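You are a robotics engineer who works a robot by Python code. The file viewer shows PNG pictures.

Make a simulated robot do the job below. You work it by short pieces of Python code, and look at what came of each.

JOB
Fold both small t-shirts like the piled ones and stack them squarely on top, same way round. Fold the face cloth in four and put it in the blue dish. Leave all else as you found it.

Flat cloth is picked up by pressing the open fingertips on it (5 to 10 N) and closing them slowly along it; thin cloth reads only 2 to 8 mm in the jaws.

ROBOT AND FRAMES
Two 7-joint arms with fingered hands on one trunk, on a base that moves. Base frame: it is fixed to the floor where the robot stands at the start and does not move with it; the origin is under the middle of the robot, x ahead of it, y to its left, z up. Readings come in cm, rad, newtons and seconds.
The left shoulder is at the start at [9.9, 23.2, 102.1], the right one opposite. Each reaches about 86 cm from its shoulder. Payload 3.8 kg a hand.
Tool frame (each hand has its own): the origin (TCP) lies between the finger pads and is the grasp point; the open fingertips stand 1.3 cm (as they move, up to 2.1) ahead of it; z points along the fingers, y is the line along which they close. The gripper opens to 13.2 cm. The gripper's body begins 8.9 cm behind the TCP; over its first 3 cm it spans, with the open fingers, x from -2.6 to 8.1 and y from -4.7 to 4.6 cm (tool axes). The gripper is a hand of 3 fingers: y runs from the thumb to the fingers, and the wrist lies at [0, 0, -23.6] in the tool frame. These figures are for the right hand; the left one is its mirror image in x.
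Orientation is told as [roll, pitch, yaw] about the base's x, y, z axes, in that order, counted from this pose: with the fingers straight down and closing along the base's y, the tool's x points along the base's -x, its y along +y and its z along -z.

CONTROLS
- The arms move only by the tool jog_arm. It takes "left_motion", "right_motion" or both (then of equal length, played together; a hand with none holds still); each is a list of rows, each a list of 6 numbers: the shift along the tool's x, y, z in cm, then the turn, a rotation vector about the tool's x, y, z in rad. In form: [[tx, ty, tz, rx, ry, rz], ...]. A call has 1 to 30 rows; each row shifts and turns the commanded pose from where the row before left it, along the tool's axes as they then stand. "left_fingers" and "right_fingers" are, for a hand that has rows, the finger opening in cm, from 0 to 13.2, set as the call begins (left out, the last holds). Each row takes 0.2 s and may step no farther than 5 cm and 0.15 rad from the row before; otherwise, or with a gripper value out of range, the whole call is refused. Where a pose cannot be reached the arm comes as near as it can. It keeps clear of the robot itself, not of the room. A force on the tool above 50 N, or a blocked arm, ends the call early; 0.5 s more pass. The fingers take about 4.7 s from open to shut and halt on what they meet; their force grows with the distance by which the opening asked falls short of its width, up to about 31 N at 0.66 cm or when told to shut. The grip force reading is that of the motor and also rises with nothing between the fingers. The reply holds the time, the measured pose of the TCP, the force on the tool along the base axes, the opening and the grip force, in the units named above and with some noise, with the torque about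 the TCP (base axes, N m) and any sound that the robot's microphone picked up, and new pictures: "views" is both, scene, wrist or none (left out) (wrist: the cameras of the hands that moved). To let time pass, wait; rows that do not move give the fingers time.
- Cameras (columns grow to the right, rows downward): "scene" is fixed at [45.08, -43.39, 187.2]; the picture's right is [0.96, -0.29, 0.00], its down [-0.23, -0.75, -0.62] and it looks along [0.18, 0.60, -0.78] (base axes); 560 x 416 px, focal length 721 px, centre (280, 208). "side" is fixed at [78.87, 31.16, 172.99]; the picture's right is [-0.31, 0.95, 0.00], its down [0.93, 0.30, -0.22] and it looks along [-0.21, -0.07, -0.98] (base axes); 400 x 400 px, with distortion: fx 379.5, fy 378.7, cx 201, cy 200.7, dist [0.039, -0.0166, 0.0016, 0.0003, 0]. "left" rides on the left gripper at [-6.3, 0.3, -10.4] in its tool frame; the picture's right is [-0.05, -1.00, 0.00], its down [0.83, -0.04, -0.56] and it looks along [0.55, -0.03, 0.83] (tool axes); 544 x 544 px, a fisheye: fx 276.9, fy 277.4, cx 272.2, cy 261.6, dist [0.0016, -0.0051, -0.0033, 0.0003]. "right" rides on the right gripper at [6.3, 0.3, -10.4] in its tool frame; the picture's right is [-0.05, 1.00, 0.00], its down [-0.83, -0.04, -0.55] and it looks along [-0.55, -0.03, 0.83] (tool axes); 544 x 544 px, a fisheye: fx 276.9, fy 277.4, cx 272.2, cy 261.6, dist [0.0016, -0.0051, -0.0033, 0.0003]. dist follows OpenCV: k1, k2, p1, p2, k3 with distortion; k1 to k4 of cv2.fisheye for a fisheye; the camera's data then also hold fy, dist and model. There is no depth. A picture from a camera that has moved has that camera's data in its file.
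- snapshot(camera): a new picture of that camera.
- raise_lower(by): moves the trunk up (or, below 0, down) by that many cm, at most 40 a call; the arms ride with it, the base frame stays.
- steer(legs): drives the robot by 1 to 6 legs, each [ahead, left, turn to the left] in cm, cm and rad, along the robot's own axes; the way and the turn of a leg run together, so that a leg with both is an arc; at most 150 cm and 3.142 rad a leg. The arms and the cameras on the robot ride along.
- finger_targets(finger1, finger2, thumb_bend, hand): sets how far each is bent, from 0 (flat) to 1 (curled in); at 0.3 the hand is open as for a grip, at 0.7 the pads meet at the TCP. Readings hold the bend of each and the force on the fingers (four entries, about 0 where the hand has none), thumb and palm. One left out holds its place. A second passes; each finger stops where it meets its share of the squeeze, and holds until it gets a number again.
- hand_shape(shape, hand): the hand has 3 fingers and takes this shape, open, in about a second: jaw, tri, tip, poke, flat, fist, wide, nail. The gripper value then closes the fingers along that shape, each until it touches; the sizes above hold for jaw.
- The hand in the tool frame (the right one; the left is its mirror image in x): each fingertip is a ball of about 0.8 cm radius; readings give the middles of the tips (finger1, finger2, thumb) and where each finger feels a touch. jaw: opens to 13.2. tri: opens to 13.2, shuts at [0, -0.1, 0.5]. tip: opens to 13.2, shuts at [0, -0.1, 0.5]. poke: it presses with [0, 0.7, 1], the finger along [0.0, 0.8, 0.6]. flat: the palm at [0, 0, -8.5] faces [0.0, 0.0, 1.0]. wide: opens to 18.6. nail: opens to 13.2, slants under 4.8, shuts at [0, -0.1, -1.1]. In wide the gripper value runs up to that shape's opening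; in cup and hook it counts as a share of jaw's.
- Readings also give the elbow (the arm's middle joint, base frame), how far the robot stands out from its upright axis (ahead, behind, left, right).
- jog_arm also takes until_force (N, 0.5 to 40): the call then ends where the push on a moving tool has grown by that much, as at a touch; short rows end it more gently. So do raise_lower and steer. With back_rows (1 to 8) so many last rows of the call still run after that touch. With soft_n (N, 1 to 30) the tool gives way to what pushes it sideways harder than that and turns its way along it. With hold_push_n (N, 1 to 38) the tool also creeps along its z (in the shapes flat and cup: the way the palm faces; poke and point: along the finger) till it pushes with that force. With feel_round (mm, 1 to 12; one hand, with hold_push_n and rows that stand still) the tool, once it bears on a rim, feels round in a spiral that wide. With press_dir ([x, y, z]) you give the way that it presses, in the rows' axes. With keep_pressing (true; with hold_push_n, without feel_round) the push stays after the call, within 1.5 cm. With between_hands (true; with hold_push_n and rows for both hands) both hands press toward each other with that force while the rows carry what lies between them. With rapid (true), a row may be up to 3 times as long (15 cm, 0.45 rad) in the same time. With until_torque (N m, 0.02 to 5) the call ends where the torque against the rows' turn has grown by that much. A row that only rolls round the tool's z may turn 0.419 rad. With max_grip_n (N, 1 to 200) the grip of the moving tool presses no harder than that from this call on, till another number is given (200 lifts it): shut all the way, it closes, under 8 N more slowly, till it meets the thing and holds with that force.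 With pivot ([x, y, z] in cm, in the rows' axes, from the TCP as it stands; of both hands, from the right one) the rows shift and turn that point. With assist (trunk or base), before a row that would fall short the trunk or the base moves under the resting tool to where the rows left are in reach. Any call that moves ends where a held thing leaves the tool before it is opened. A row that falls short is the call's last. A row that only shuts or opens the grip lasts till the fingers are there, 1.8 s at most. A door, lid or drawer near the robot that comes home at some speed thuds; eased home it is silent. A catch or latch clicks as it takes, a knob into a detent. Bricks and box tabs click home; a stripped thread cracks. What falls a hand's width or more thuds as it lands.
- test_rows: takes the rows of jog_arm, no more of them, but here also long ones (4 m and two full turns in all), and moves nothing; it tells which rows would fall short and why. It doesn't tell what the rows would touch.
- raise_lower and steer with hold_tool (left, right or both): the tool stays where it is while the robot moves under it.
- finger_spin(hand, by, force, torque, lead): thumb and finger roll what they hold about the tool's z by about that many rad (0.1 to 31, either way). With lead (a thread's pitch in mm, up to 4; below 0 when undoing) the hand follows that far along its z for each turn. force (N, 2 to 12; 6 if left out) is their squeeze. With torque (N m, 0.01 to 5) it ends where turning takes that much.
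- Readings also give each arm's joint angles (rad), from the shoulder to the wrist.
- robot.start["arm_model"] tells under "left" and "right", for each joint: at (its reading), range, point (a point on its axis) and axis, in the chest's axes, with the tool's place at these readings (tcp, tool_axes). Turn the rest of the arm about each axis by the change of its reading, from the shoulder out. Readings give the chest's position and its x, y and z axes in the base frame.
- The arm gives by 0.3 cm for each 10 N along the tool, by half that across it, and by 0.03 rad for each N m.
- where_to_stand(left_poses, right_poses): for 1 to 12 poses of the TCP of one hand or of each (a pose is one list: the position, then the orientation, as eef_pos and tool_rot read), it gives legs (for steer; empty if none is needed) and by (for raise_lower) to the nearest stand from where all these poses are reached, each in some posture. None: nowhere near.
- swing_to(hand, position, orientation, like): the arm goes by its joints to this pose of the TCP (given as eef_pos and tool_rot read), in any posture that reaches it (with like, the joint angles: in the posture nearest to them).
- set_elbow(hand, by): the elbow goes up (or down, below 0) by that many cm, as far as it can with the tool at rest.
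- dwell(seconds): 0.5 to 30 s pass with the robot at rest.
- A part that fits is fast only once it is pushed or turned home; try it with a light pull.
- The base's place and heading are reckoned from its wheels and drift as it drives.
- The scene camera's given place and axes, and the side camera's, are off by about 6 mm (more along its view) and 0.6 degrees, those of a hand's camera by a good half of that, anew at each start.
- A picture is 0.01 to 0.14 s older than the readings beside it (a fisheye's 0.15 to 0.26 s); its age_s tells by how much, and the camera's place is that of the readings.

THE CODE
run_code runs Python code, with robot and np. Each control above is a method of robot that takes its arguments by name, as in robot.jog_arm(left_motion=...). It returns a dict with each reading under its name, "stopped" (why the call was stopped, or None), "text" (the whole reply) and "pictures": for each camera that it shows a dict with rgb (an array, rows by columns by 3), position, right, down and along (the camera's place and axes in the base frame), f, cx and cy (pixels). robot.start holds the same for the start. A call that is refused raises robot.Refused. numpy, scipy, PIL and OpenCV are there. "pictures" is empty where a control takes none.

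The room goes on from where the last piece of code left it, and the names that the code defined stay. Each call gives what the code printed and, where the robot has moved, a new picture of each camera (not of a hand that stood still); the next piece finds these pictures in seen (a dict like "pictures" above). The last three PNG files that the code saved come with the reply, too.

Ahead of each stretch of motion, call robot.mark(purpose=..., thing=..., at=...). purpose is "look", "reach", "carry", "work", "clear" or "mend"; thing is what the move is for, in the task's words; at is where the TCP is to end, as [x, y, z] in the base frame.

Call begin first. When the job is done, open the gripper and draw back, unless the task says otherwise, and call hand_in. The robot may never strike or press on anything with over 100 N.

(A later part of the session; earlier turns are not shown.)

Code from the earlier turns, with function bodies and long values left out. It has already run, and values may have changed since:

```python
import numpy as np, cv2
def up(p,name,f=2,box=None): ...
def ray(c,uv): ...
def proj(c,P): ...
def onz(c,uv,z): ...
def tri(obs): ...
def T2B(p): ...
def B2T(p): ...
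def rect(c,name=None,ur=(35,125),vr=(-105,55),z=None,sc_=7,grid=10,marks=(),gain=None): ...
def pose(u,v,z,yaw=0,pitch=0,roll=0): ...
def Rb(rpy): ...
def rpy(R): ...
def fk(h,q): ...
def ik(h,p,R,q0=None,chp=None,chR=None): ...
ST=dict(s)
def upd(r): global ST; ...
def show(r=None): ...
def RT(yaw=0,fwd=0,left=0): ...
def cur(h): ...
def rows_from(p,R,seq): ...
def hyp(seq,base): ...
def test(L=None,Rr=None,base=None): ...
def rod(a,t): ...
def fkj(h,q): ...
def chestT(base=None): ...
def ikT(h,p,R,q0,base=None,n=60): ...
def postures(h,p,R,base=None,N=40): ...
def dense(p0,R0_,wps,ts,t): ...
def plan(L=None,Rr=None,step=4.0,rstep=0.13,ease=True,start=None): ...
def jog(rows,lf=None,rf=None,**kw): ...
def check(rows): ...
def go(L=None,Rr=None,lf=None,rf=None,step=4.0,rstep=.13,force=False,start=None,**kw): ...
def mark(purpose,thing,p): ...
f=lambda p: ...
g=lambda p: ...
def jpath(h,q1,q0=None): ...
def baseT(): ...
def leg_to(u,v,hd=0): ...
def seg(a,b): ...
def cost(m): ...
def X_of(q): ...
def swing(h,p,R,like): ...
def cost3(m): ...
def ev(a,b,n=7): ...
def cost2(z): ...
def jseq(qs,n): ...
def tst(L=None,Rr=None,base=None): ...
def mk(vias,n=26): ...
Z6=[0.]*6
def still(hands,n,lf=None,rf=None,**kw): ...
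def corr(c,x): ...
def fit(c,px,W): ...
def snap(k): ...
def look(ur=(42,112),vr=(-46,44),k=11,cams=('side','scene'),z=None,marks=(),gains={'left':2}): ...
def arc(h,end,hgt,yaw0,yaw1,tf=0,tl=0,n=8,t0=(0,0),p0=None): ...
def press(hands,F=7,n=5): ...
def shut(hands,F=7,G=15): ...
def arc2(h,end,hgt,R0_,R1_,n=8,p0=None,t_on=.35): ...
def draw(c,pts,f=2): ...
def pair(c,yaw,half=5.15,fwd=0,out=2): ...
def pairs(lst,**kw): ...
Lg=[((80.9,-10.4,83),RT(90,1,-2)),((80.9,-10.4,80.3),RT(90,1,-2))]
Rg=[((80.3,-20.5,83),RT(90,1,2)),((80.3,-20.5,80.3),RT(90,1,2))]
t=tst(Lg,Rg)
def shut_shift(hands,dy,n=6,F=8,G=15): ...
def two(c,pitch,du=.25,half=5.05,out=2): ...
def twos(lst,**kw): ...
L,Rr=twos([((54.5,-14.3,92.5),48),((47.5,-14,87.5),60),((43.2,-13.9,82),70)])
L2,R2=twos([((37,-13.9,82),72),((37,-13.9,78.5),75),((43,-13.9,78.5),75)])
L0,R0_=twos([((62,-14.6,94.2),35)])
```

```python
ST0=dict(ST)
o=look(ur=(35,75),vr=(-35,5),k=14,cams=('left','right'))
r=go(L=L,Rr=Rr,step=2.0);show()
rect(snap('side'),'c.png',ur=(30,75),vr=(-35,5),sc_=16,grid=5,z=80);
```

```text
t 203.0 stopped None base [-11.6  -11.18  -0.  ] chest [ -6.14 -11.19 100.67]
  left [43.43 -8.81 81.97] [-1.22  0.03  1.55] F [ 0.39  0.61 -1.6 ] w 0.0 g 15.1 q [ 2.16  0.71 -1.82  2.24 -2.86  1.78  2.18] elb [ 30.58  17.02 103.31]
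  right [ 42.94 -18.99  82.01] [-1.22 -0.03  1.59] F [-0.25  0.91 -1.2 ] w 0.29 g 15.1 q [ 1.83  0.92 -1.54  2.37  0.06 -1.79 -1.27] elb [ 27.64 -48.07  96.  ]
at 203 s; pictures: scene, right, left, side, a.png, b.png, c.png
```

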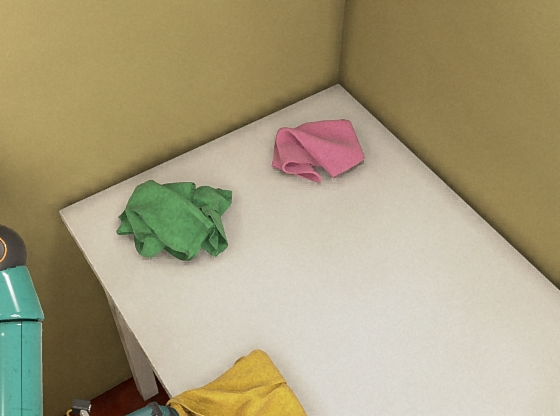

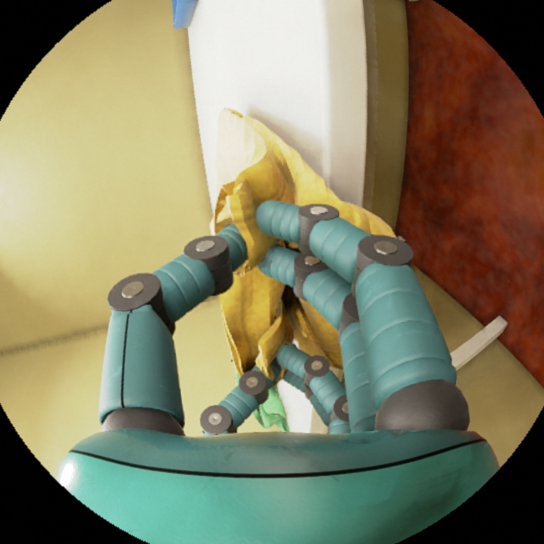

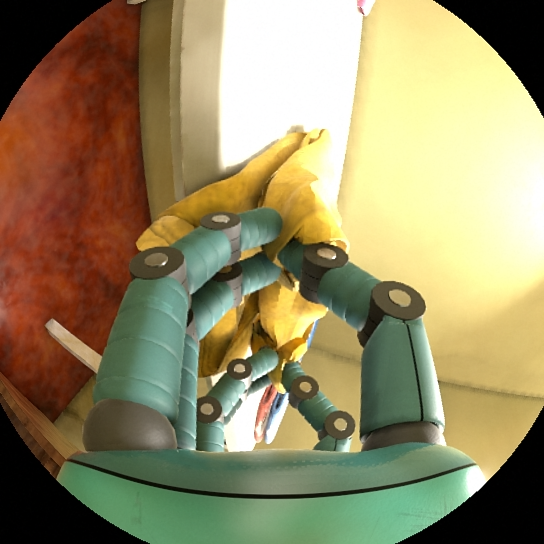

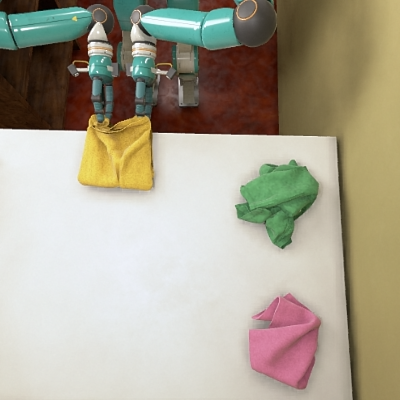

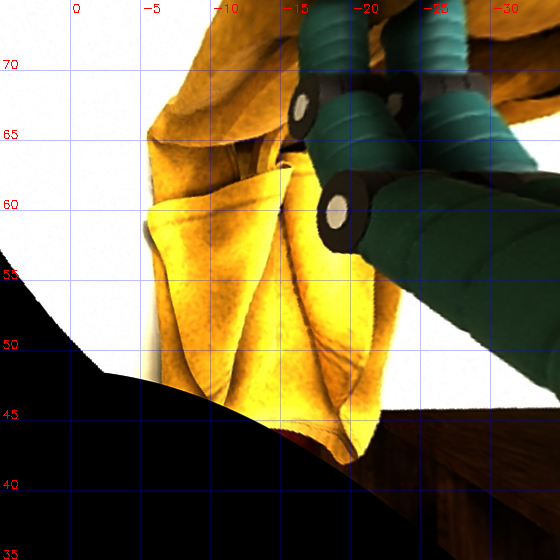

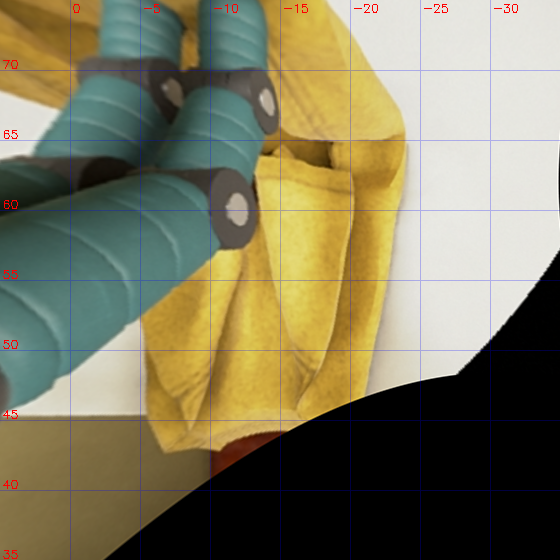

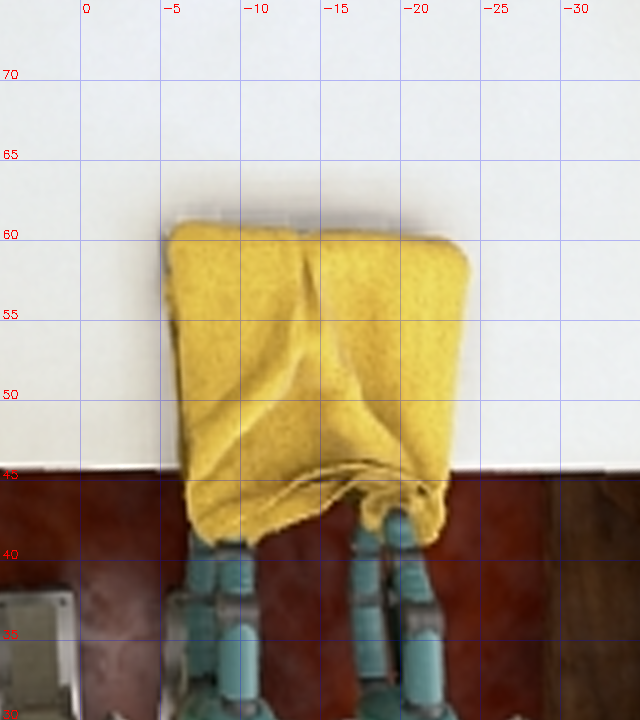

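```python
mark('clear','yellow t-shirt',(36.5,-19,80))
r=still(['left','right'],1,lf=2.5,rf=2.5)
L2,R2=twos([((38.5,-13.7,82.3),70),((36.5,-13.7,80),72)],du=0,half=5.2)
print(tst(L2,R2))
r=go(L=L2,Rr=R2,lf=9,rf=9,step=.8);show()
A={k:snap(k) for k in('left','right','side')}
up(A['right'],'a.png',2.5,(100,70,480,410));up(A['left'],'b.png',2.5,(60,70,440,410));rect(A['side'],'c.png',ur=(30,75),vr=(-35,5),sc_=16,grid=5,z=80);
```

```text
['every row is in reach']
t 207.2 stopped None base [-11.61 -11.18  -0.  ] chest [ -6.15 -11.18 100.67]
  left [36.47 -8.56 80.05] [-1.26  0.02  1.55] F [-0.11  0.34 -1.1 ] w 8.78 g 0.1 q [ 2.36  0.45 -2.11  2.37 -2.69  1.96  2.62] elb [ 30.17   7.64 107.1 ]
  right [ 36.49 -18.91  80.  ] [-1.26 -0.03  1.59] F [-0.19  1.1  -1.2 ] w 8.74 g 0.0 q [ 1.57  0.8  -1.48  2.49 -0.23 -2.01 -1.44] elb [ 25.52 -47.14  87.62]
at 207 s; pictures: scene, right, left, side, a.png, b.png, c.png
```

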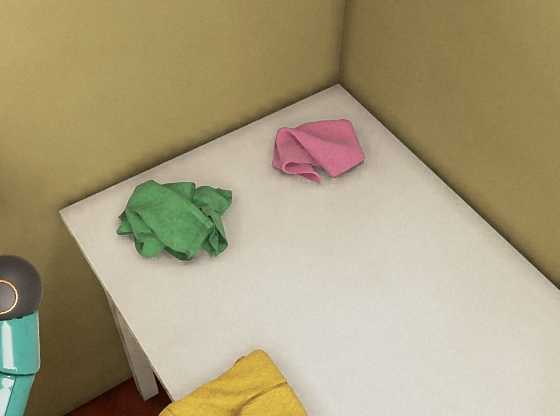

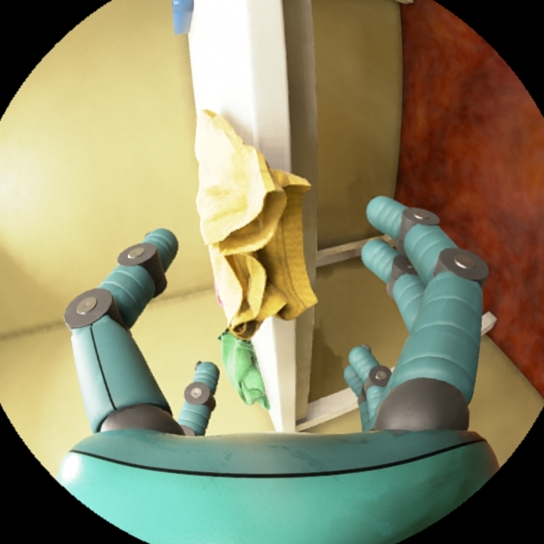

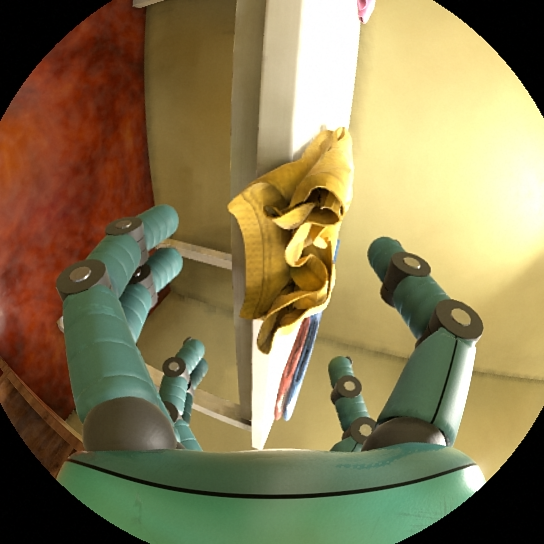

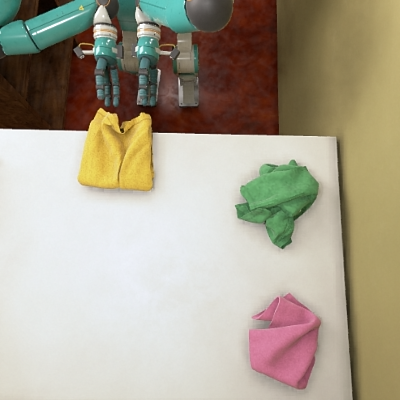

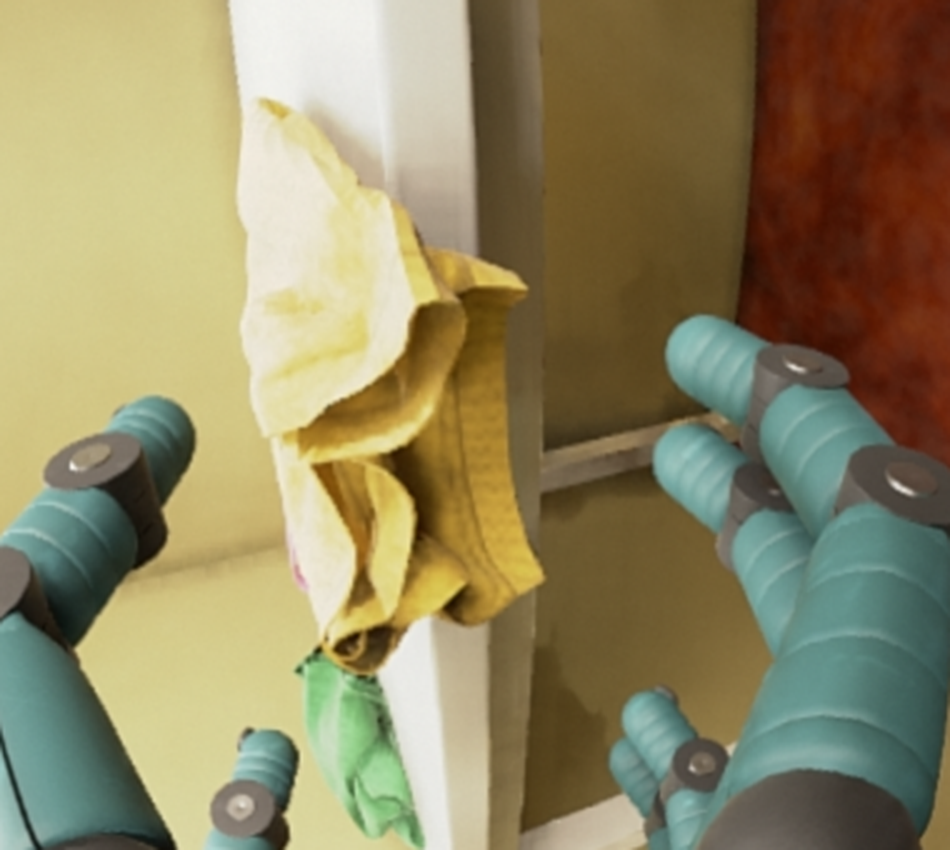

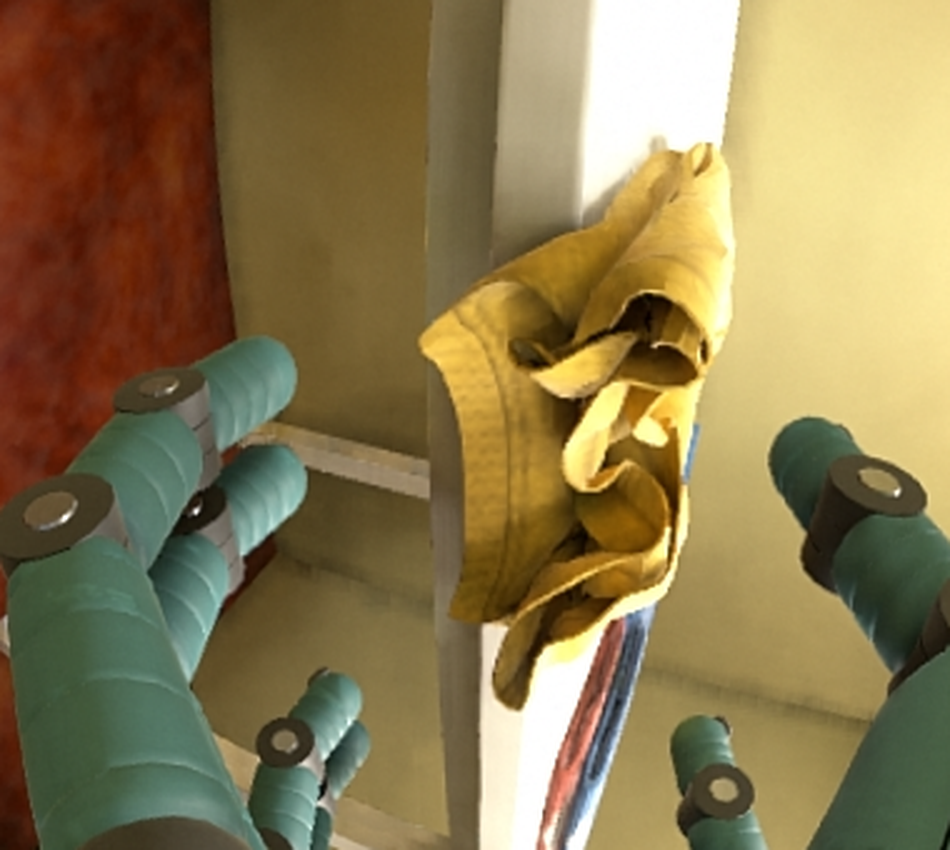

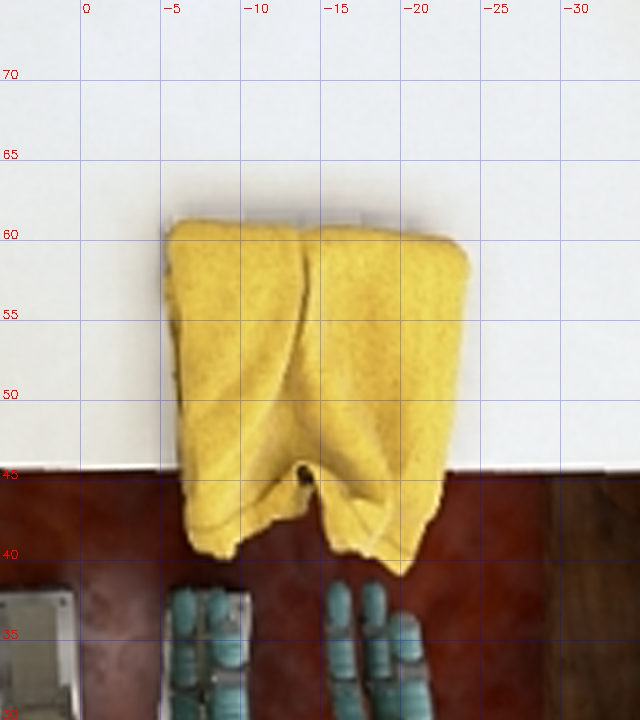

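```python
l_,r_=A['left'],A['right']
for n,a,b in(('neckL',(228,207),(318,301)),('neckR',(241,316),(311,187)),('hemR',(265,353),(285,193)),('hemL',(265,209),(286,303))):
    P,e=tri([(l_,a),(r_,b)]);print(n,B2T(P),e)
print('edge top',B2T(onz(l_,[(293,150),(298,70)],78.3)),B2T(onz(r_,[(253,140),(252,70)],78.3)))
for c,px in((l_,[(257,160),(260,70)]),(r_,[(290,160),(287,70)])):
    d=ray(c,px);d=B2T(d);p=B2T(c['position']);print('edge bottom',p+d*((45.4-p[0])/d[:,0])[:,None])
```

```text
neckL [41.59 -9.64 75.27] [array([-2.3,  0.1]), array([-1.8, -0.1])]
neckR [ 41.53 -19.49  76.12] [array([-2.9,  0.1]), array([-4.1,  0.1])]
hemR [ 39.16 -20.36  78.92] [array([-6.1, -0.1]), array([-9.7,  0.9])]
hemL [42.36 -9.63 77.69] [array([-0.7, -0. ]), array([-0.6,  0. ])]
edge top [[46.3  -6.35 78.3 ]
 [45.56 -0.51 78.3 ]] [[ 45.39 -22.13  78.3 ]
 [ 43.98 -26.89  78.3 ]]
edge bottom [[45.4  -7.27 75.9 ]
 [45.4  -0.66 75.74]]
edge bottom [[ 45.4  -20.29  75.69]
 [ 45.4  -26.9   75.52]]
at 207 s; pictures: none, as the robot has not moved
```

```python
mark('reach','yellow t-shirt',(43.6,-19.7,78.7))
L2,R2=twos([((39,-14.3,78.9),72),((43.6,-14.55,78.7),73)],du=0,half=5.15)
r=go(L=L2,Rr=R2,step=1.3,until_force=6);show()
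up(snap('right'),'a.png',2.2,(100,70,480,410))
r=still(['left','right'],3,lf=0,rf=0,max_grip_n=18);show();print(ST['left_fingertips'],ST['right_fingertips'])
up(snap('right'),'b.png',2.2,(100,70,480,410));up(snap('left'),'c.png',2.2,(60,70,440,410))
```

```text
t 210.7 stopped None base [-11.62 -11.19  -0.  ] chest [ -6.16 -11.2  100.74]
  left [43.62 -9.36 78.67] [-1.28  0.02  1.56] F [ 0.41 -0.02 -1.6 ] w 8.78 g 0.0 q [ 2.36  0.5  -2.16  2.15 -2.77  1.74  2.54] elb [ 30.27   9.37 107.39]
  right [ 43.67 -19.7   78.69] [-1.27 -0.03  1.59] F [-0.59  0.8  -1.1 ] w 8.74 g 0.0 q [ 1.58  0.89 -1.42  2.3  -0.18 -1.73 -1.4 ] elb [ 25.05 -49.71  89.6 ]
t 215.0 stopped None base [-11.64 -11.2   -0.  ] chest [ -6.18 -11.21 100.74]
  left [43.63 -9.34 78.72] [-1.28  0.03  1.56] F [0.63 0.02 0.7 ] w 0.0 g 18.1 q [ 2.36  0.5  -2.16  2.15 -2.77  1.74  2.54] elb [ 30.27   9.37 107.39]
  right [ 43.62 -19.69  78.75] [-1.27 -0.03  1.59] F [-0.09  0.76  0.7 ] w 0.0 g 18.0 q [ 1.58  0.89 -1.43  2.3  -0.18 -1.73 -1.4 ] elb [ 25.05 -49.71  89.6 ]
[[-1.17, 0.42, 0.59], [1.22, 0.4, 0.54], [0.02, -1.64, 0.4]] [[1.23, 0.49, 0.61], [-1.17, 0.45, 0.51], [0.02, -1.37, 0.56]]
at 215 s; pictures: scene, right, left, side, a.png, b.png, c.png
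```

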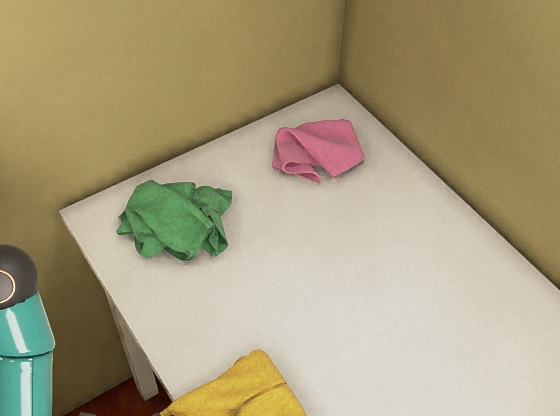

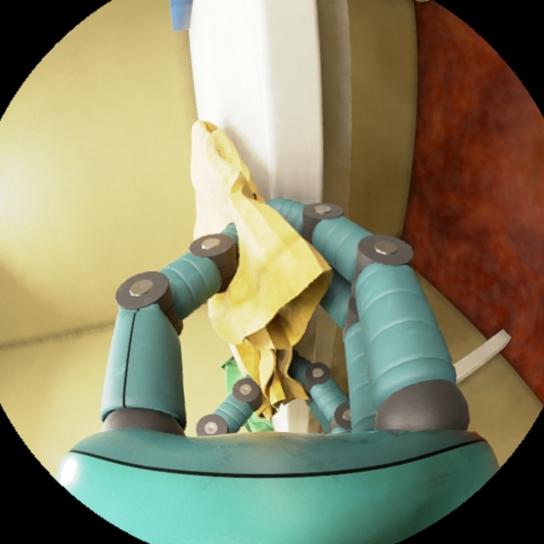

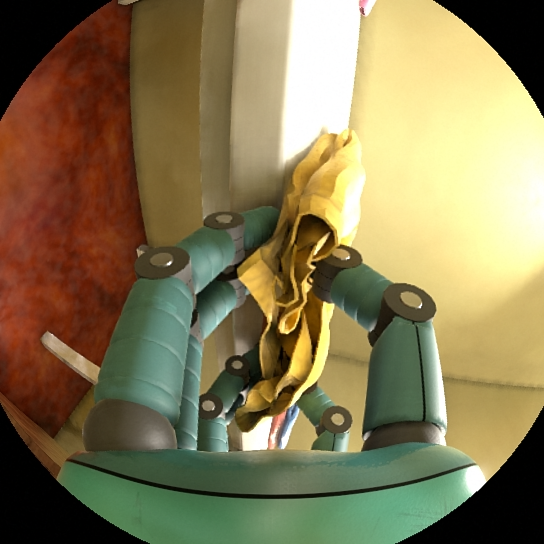

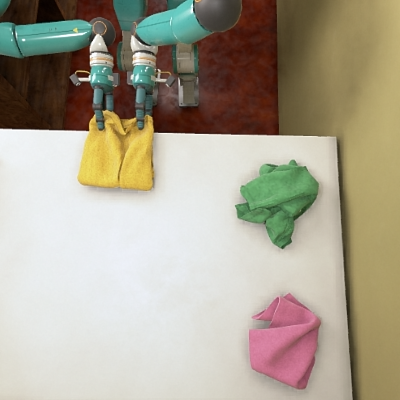

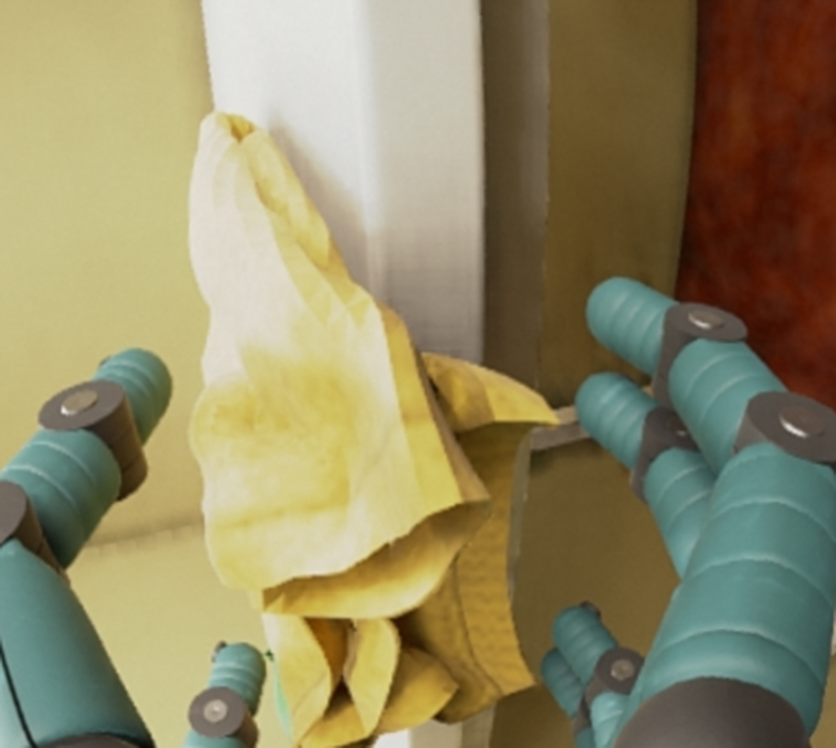

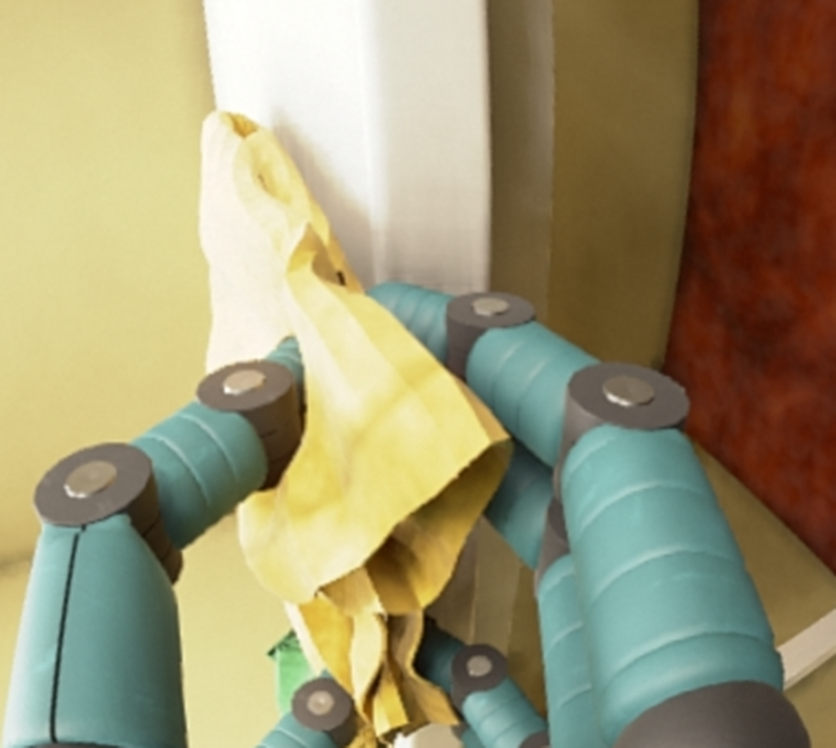

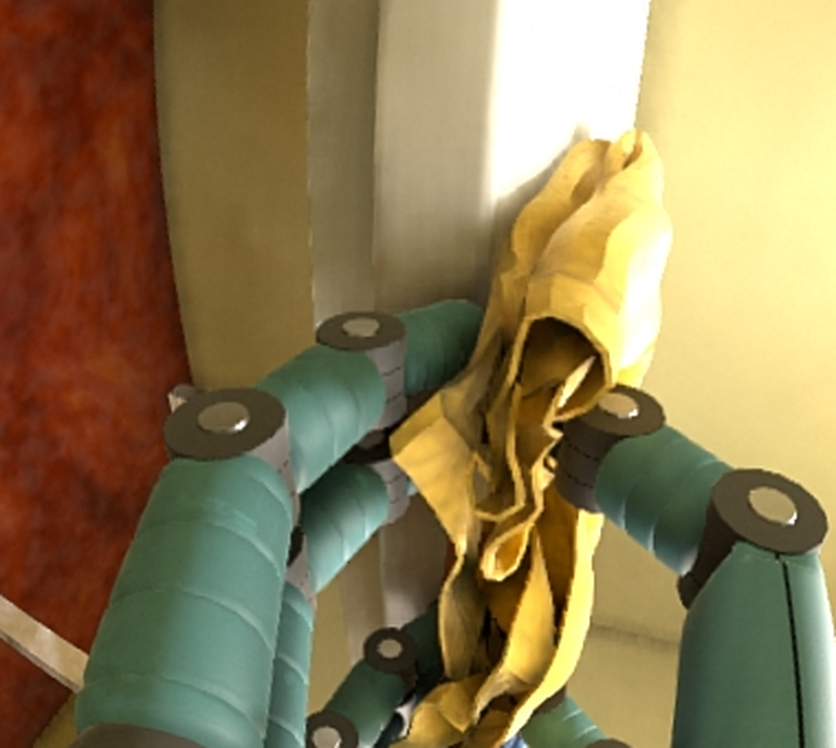

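```python
HF=dict(half=5.15)
L,Rr=pairs([((45,-14.6,84),90,-66),((49,-15,92),90,-50),((49,-17,99.5),94,-32),((38,-22,103),102,-12),((32,-24,103),106,0)],**HF)
print(tst(L,Rr))
mark('carry','yellow t-shirt',(68,-62,85.5))
r=go(L=L,Rr=Rr,step=2.8);show()
up(snap('right'),'b.png',2.2,(100,70,480,410));up(snap('left'),'c.png',2.2,(60,70,440,410))
```

```text
['every row is in reach']
t 218.9 stopped None base [-11.63 -11.2   -0.  ] chest [ -6.17 -11.21 100.76]
  left [ 30.61 -19.11 102.98] [0.   0.03 1.85] F [ 0.17 -1.51 -0.7 ] w 0.0 g 18.1 q [ 2.72  0.62 -1.41  1.45 -0.97  1.67  1.73] elb [ 24.65  10.45 121.1 ]
  right [ 33.38 -28.97 102.94] [-0.   -0.03  1.85] F [-0.52  0.36 -0.8 ] w 0.0 g 17.9 q [ 2.47  1.3  -1.21  1.8   2.1  -1.88 -2.24] elb [ 20.37 -54.16 115.3 ]
at 220 s; pictures: scene, right, left, side, b.png, c.png
```

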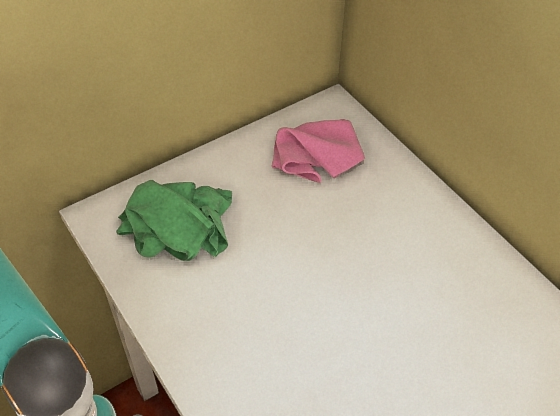

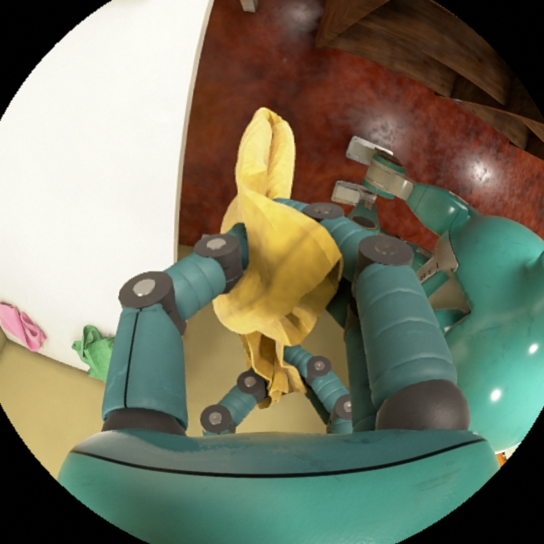

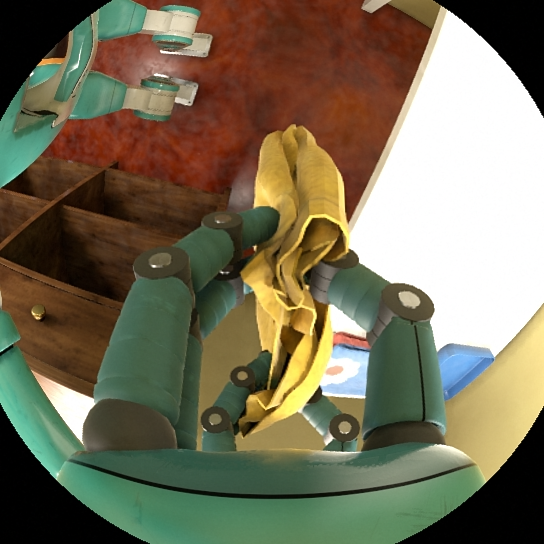

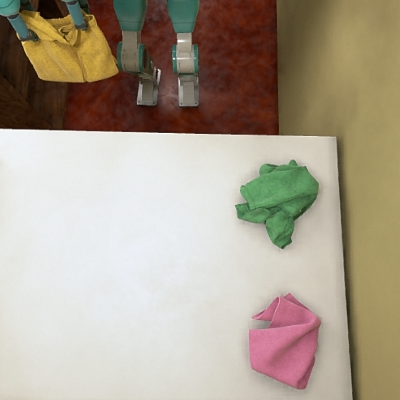

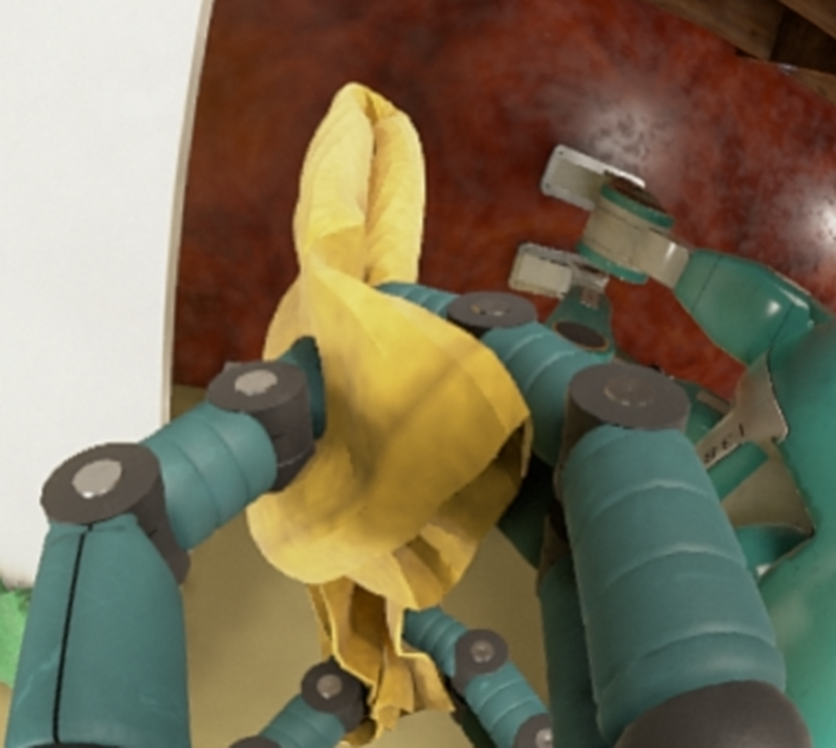

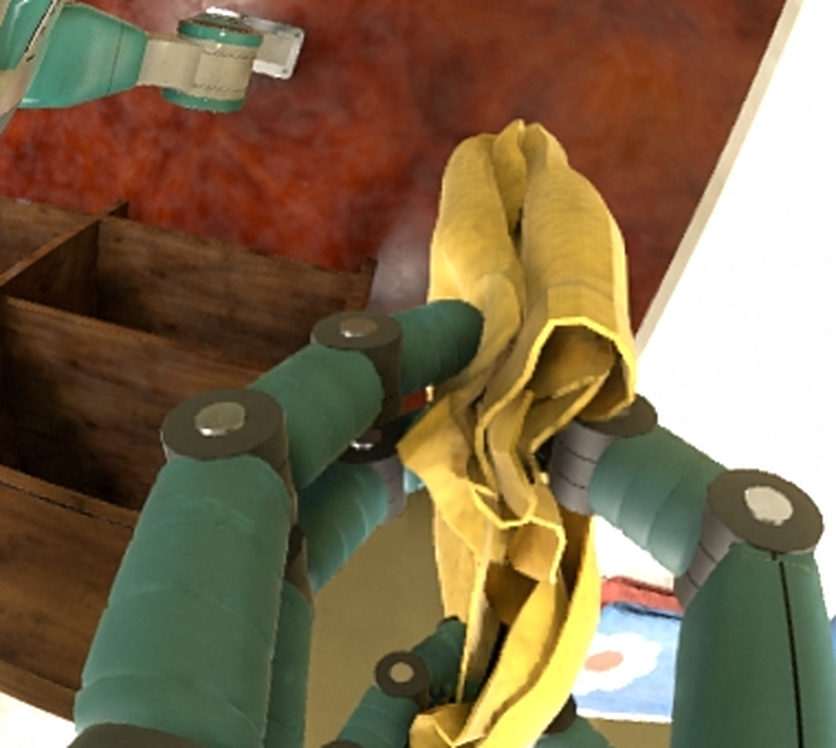

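```python
def legs_to(lst):
    b=baseT().copy();out=[]
    for u,v,hd in lst:
        th=hd-b[2];h=b[2];D=np.array([[np.cos(h),np.sin(h)],[-np.sin(h),np.cos(h)]])@(np.array([u,v])-b[:2])
        if abs(th)>1e-3: D=np.linalg.solve(np.array([[np.sin(th),-(1-np.cos(th))],[1-np.cos(th),np.sin(th)]])/th,D)
        out.append([float(D[0]),float(D[1]),float(th)]);b=np.array([u,v,hd],float)
    return out
r=upd(robot.steer(legs=legs_to([(17,-14,-.08),(26,-24,-.28)])));show()
o=look(ur=(42,85),vr=(-75,-35),k=18,cams=('left','right'),z=82);
```

```text
t 225.3 stopped None base [ 26.41 -23.67  -0.27] chest [ 31.67 -25.12 100.77]
  left [ 65.09 -42.46 102.99] [0.   0.03 1.58] F [ 0.1  -1.07 -0.7 ] w 0.0 g 18.2 q [ 2.72  0.62 -1.41  1.45 -0.97  1.67  1.73] elb [ 67.18 -12.35 121.1 ]
  right [ 65.15 -52.64 102.93] [-0.   -0.03  1.58] F [-0.3  0.4 -0.8] w 0.0 g 18.2 q [ 2.47  1.29 -1.21  1.8   2.1  -1.88 -2.24] elb [ 45.98 -73.54 115.28]
at 226 s; pictures: scene, right, left, side, a.png, b.png
```

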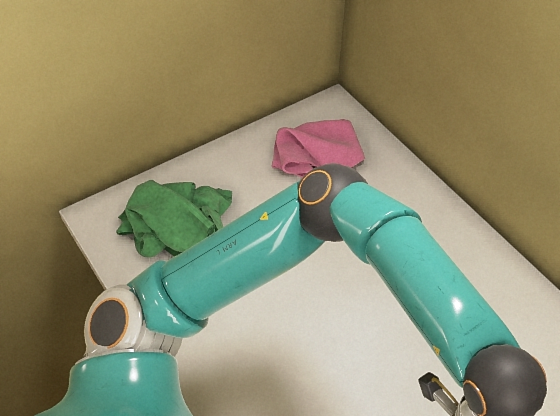

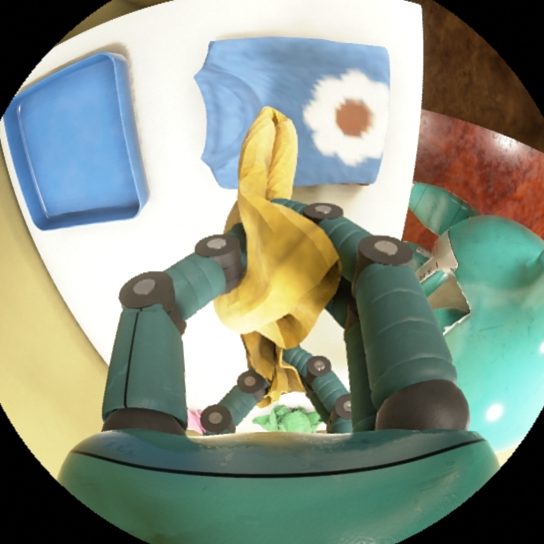

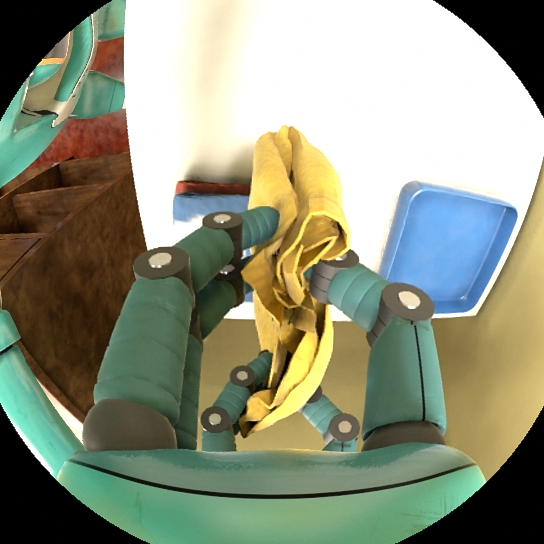

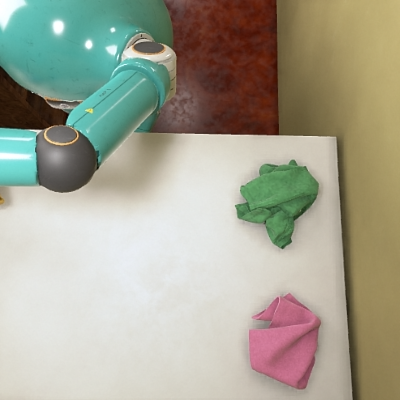

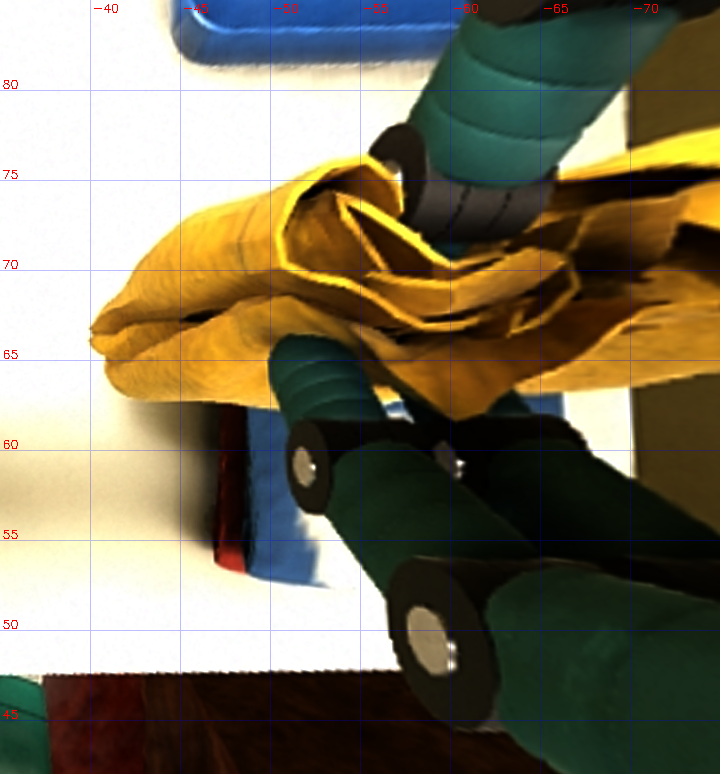

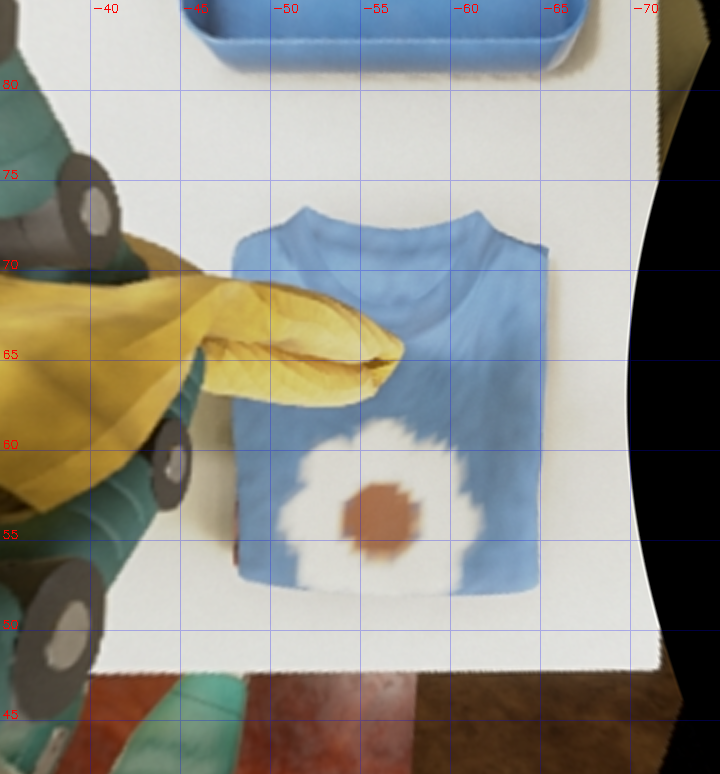

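```python
LA,RA=pairs([((57,-54,102.5),90,3),((52.6,-56.3,100.8),89.5,8),((52.8,-56.4,98.7),89,11),((57,-56.4,97.3),89,16),((62.5,-56.4,93.8),89,24),((66.8,-56.4,89),89,31),((68.7,-56.4,85.6),89,36)],**HF)
r=go(L=LA,Rr=RA,step=2.0);show()
o=look(ur=(42,85),vr=(-75,-35),k=18,cams=('left','right'),z=83.5);
```

```text
t 231.1 stopped None base [ 26.46 -23.7   -0.27] chest [ 31.72 -25.16 100.52]
  left [ 68.79 -51.2   85.65] [0.62 0.04 1.56] F [-0.39 -0.61  2.  ] w 0.0 g 17.8 q [ 2.29  0.13 -1.41  0.47 -0.85  1.84  1.17] elb [ 66.59 -25.45 103.72]
  right [ 68.57 -61.57  85.63] [ 0.63 -0.03  1.54] F [-0.59 -0.24  0.5 ] w 0.0 g 18.0 q [ 2.23  1.04 -1.66  1.22  2.13 -2.01 -2.72] elb [ 53.69 -70.11 107.8 ]
at 231 s; pictures: scene, right, left, side, a.png, b.png
```

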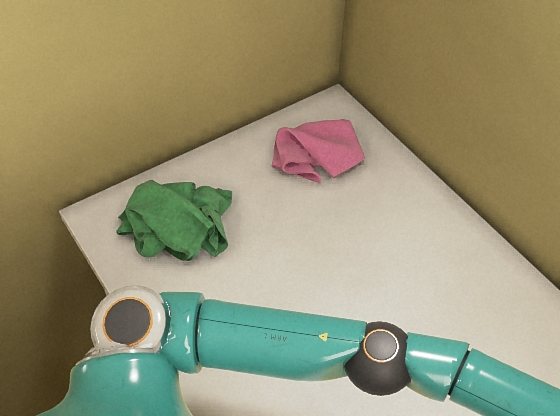

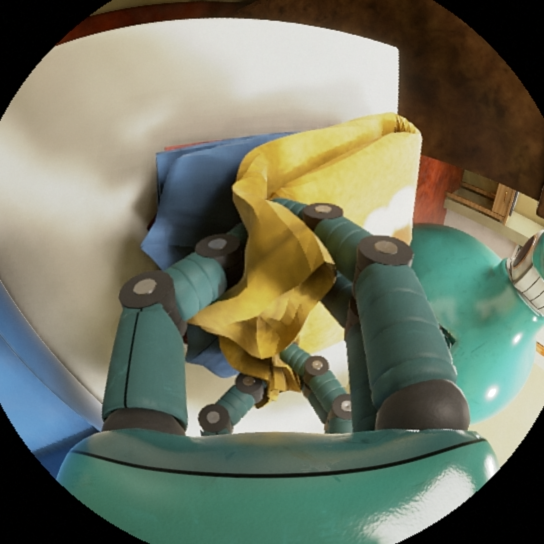

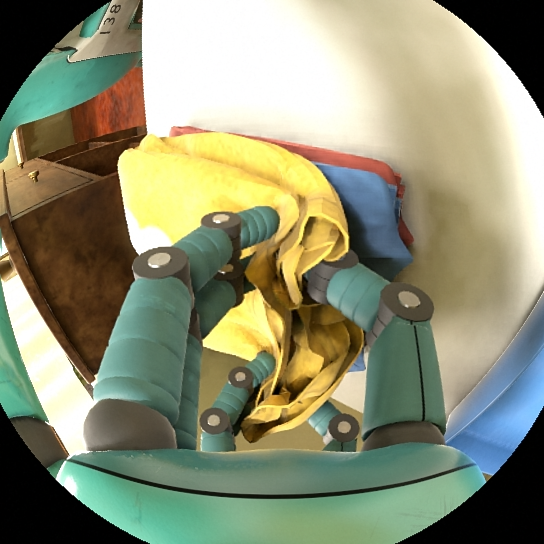

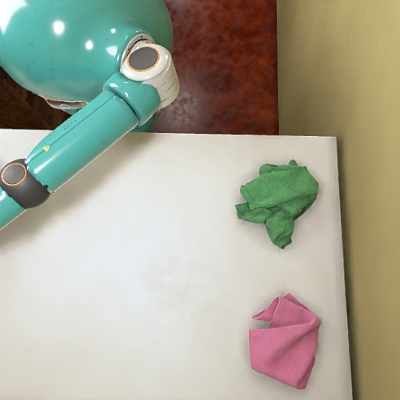

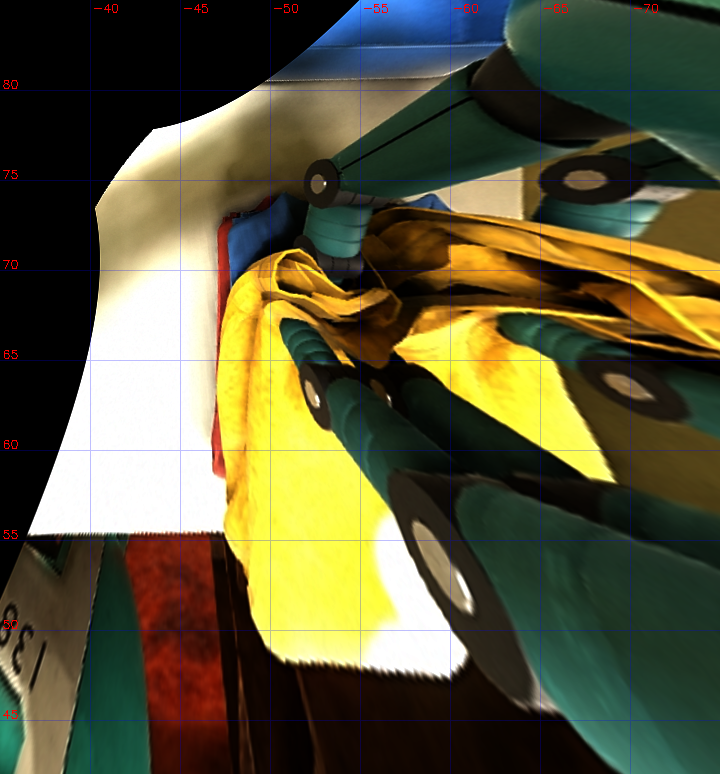

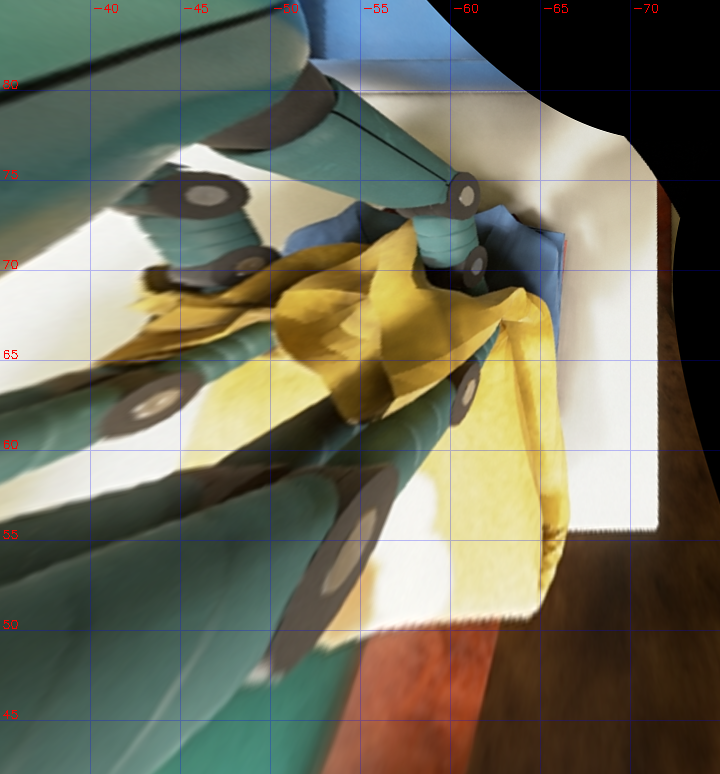

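```python
mark('clear','yellow t-shirt',(70,-63,95))
r=still(['left','right'],1,lf=4.5,rf=4.5)
LA,RA=pairs([((71.5,-56.4,86),89,28),((74.5,-56.4,86.6),89,15),((76,-56.4,88.5),89,5)],**HF)
r=go(L=LA,Rr=RA,step=1.2,lf=5,rf=5)
r=go(L=[((73,-49,93),RT(90)),((66,-45,97),RT(90))],Rr=[((73,-62,93),RT(90)),((66,-62,97),RT(90))],lf=10,rf=10,step=2.2);show()
o=look(ur=(44,82),vr=(-75,-38),k=22,cams=('left','right'),z=84.5,gains={'left':2.2});up(o['right'],'c.png',3,(130,40,460,330))
```

```text
t 236.6 stopped None base [ 26.45 -23.72  -0.27] chest [ 31.72 -25.18 100.8 ]
  left [ 65.98 -45.    97.05] [0.   0.01 1.57] F [-0.2  -0.67 -0.4 ] w 9.86 g 0.0 q [ 2.67  0.54 -1.51  1.43 -1.01  1.57  1.71] elb [ 67.51 -15.07 119.11]
  right [ 65.93 -61.99  96.92] [-0.01  0.    1.57] F [-0.07  0.12 -0.7 ] w 9.87 g 0.2 q [ 2.47  1.5  -1.47  1.84  1.99 -1.75 -2.51] elb [ 40.7  -76.86 113.88]
at 237 s; pictures: scene, right, left, side, a.png, b.png, c.png
```

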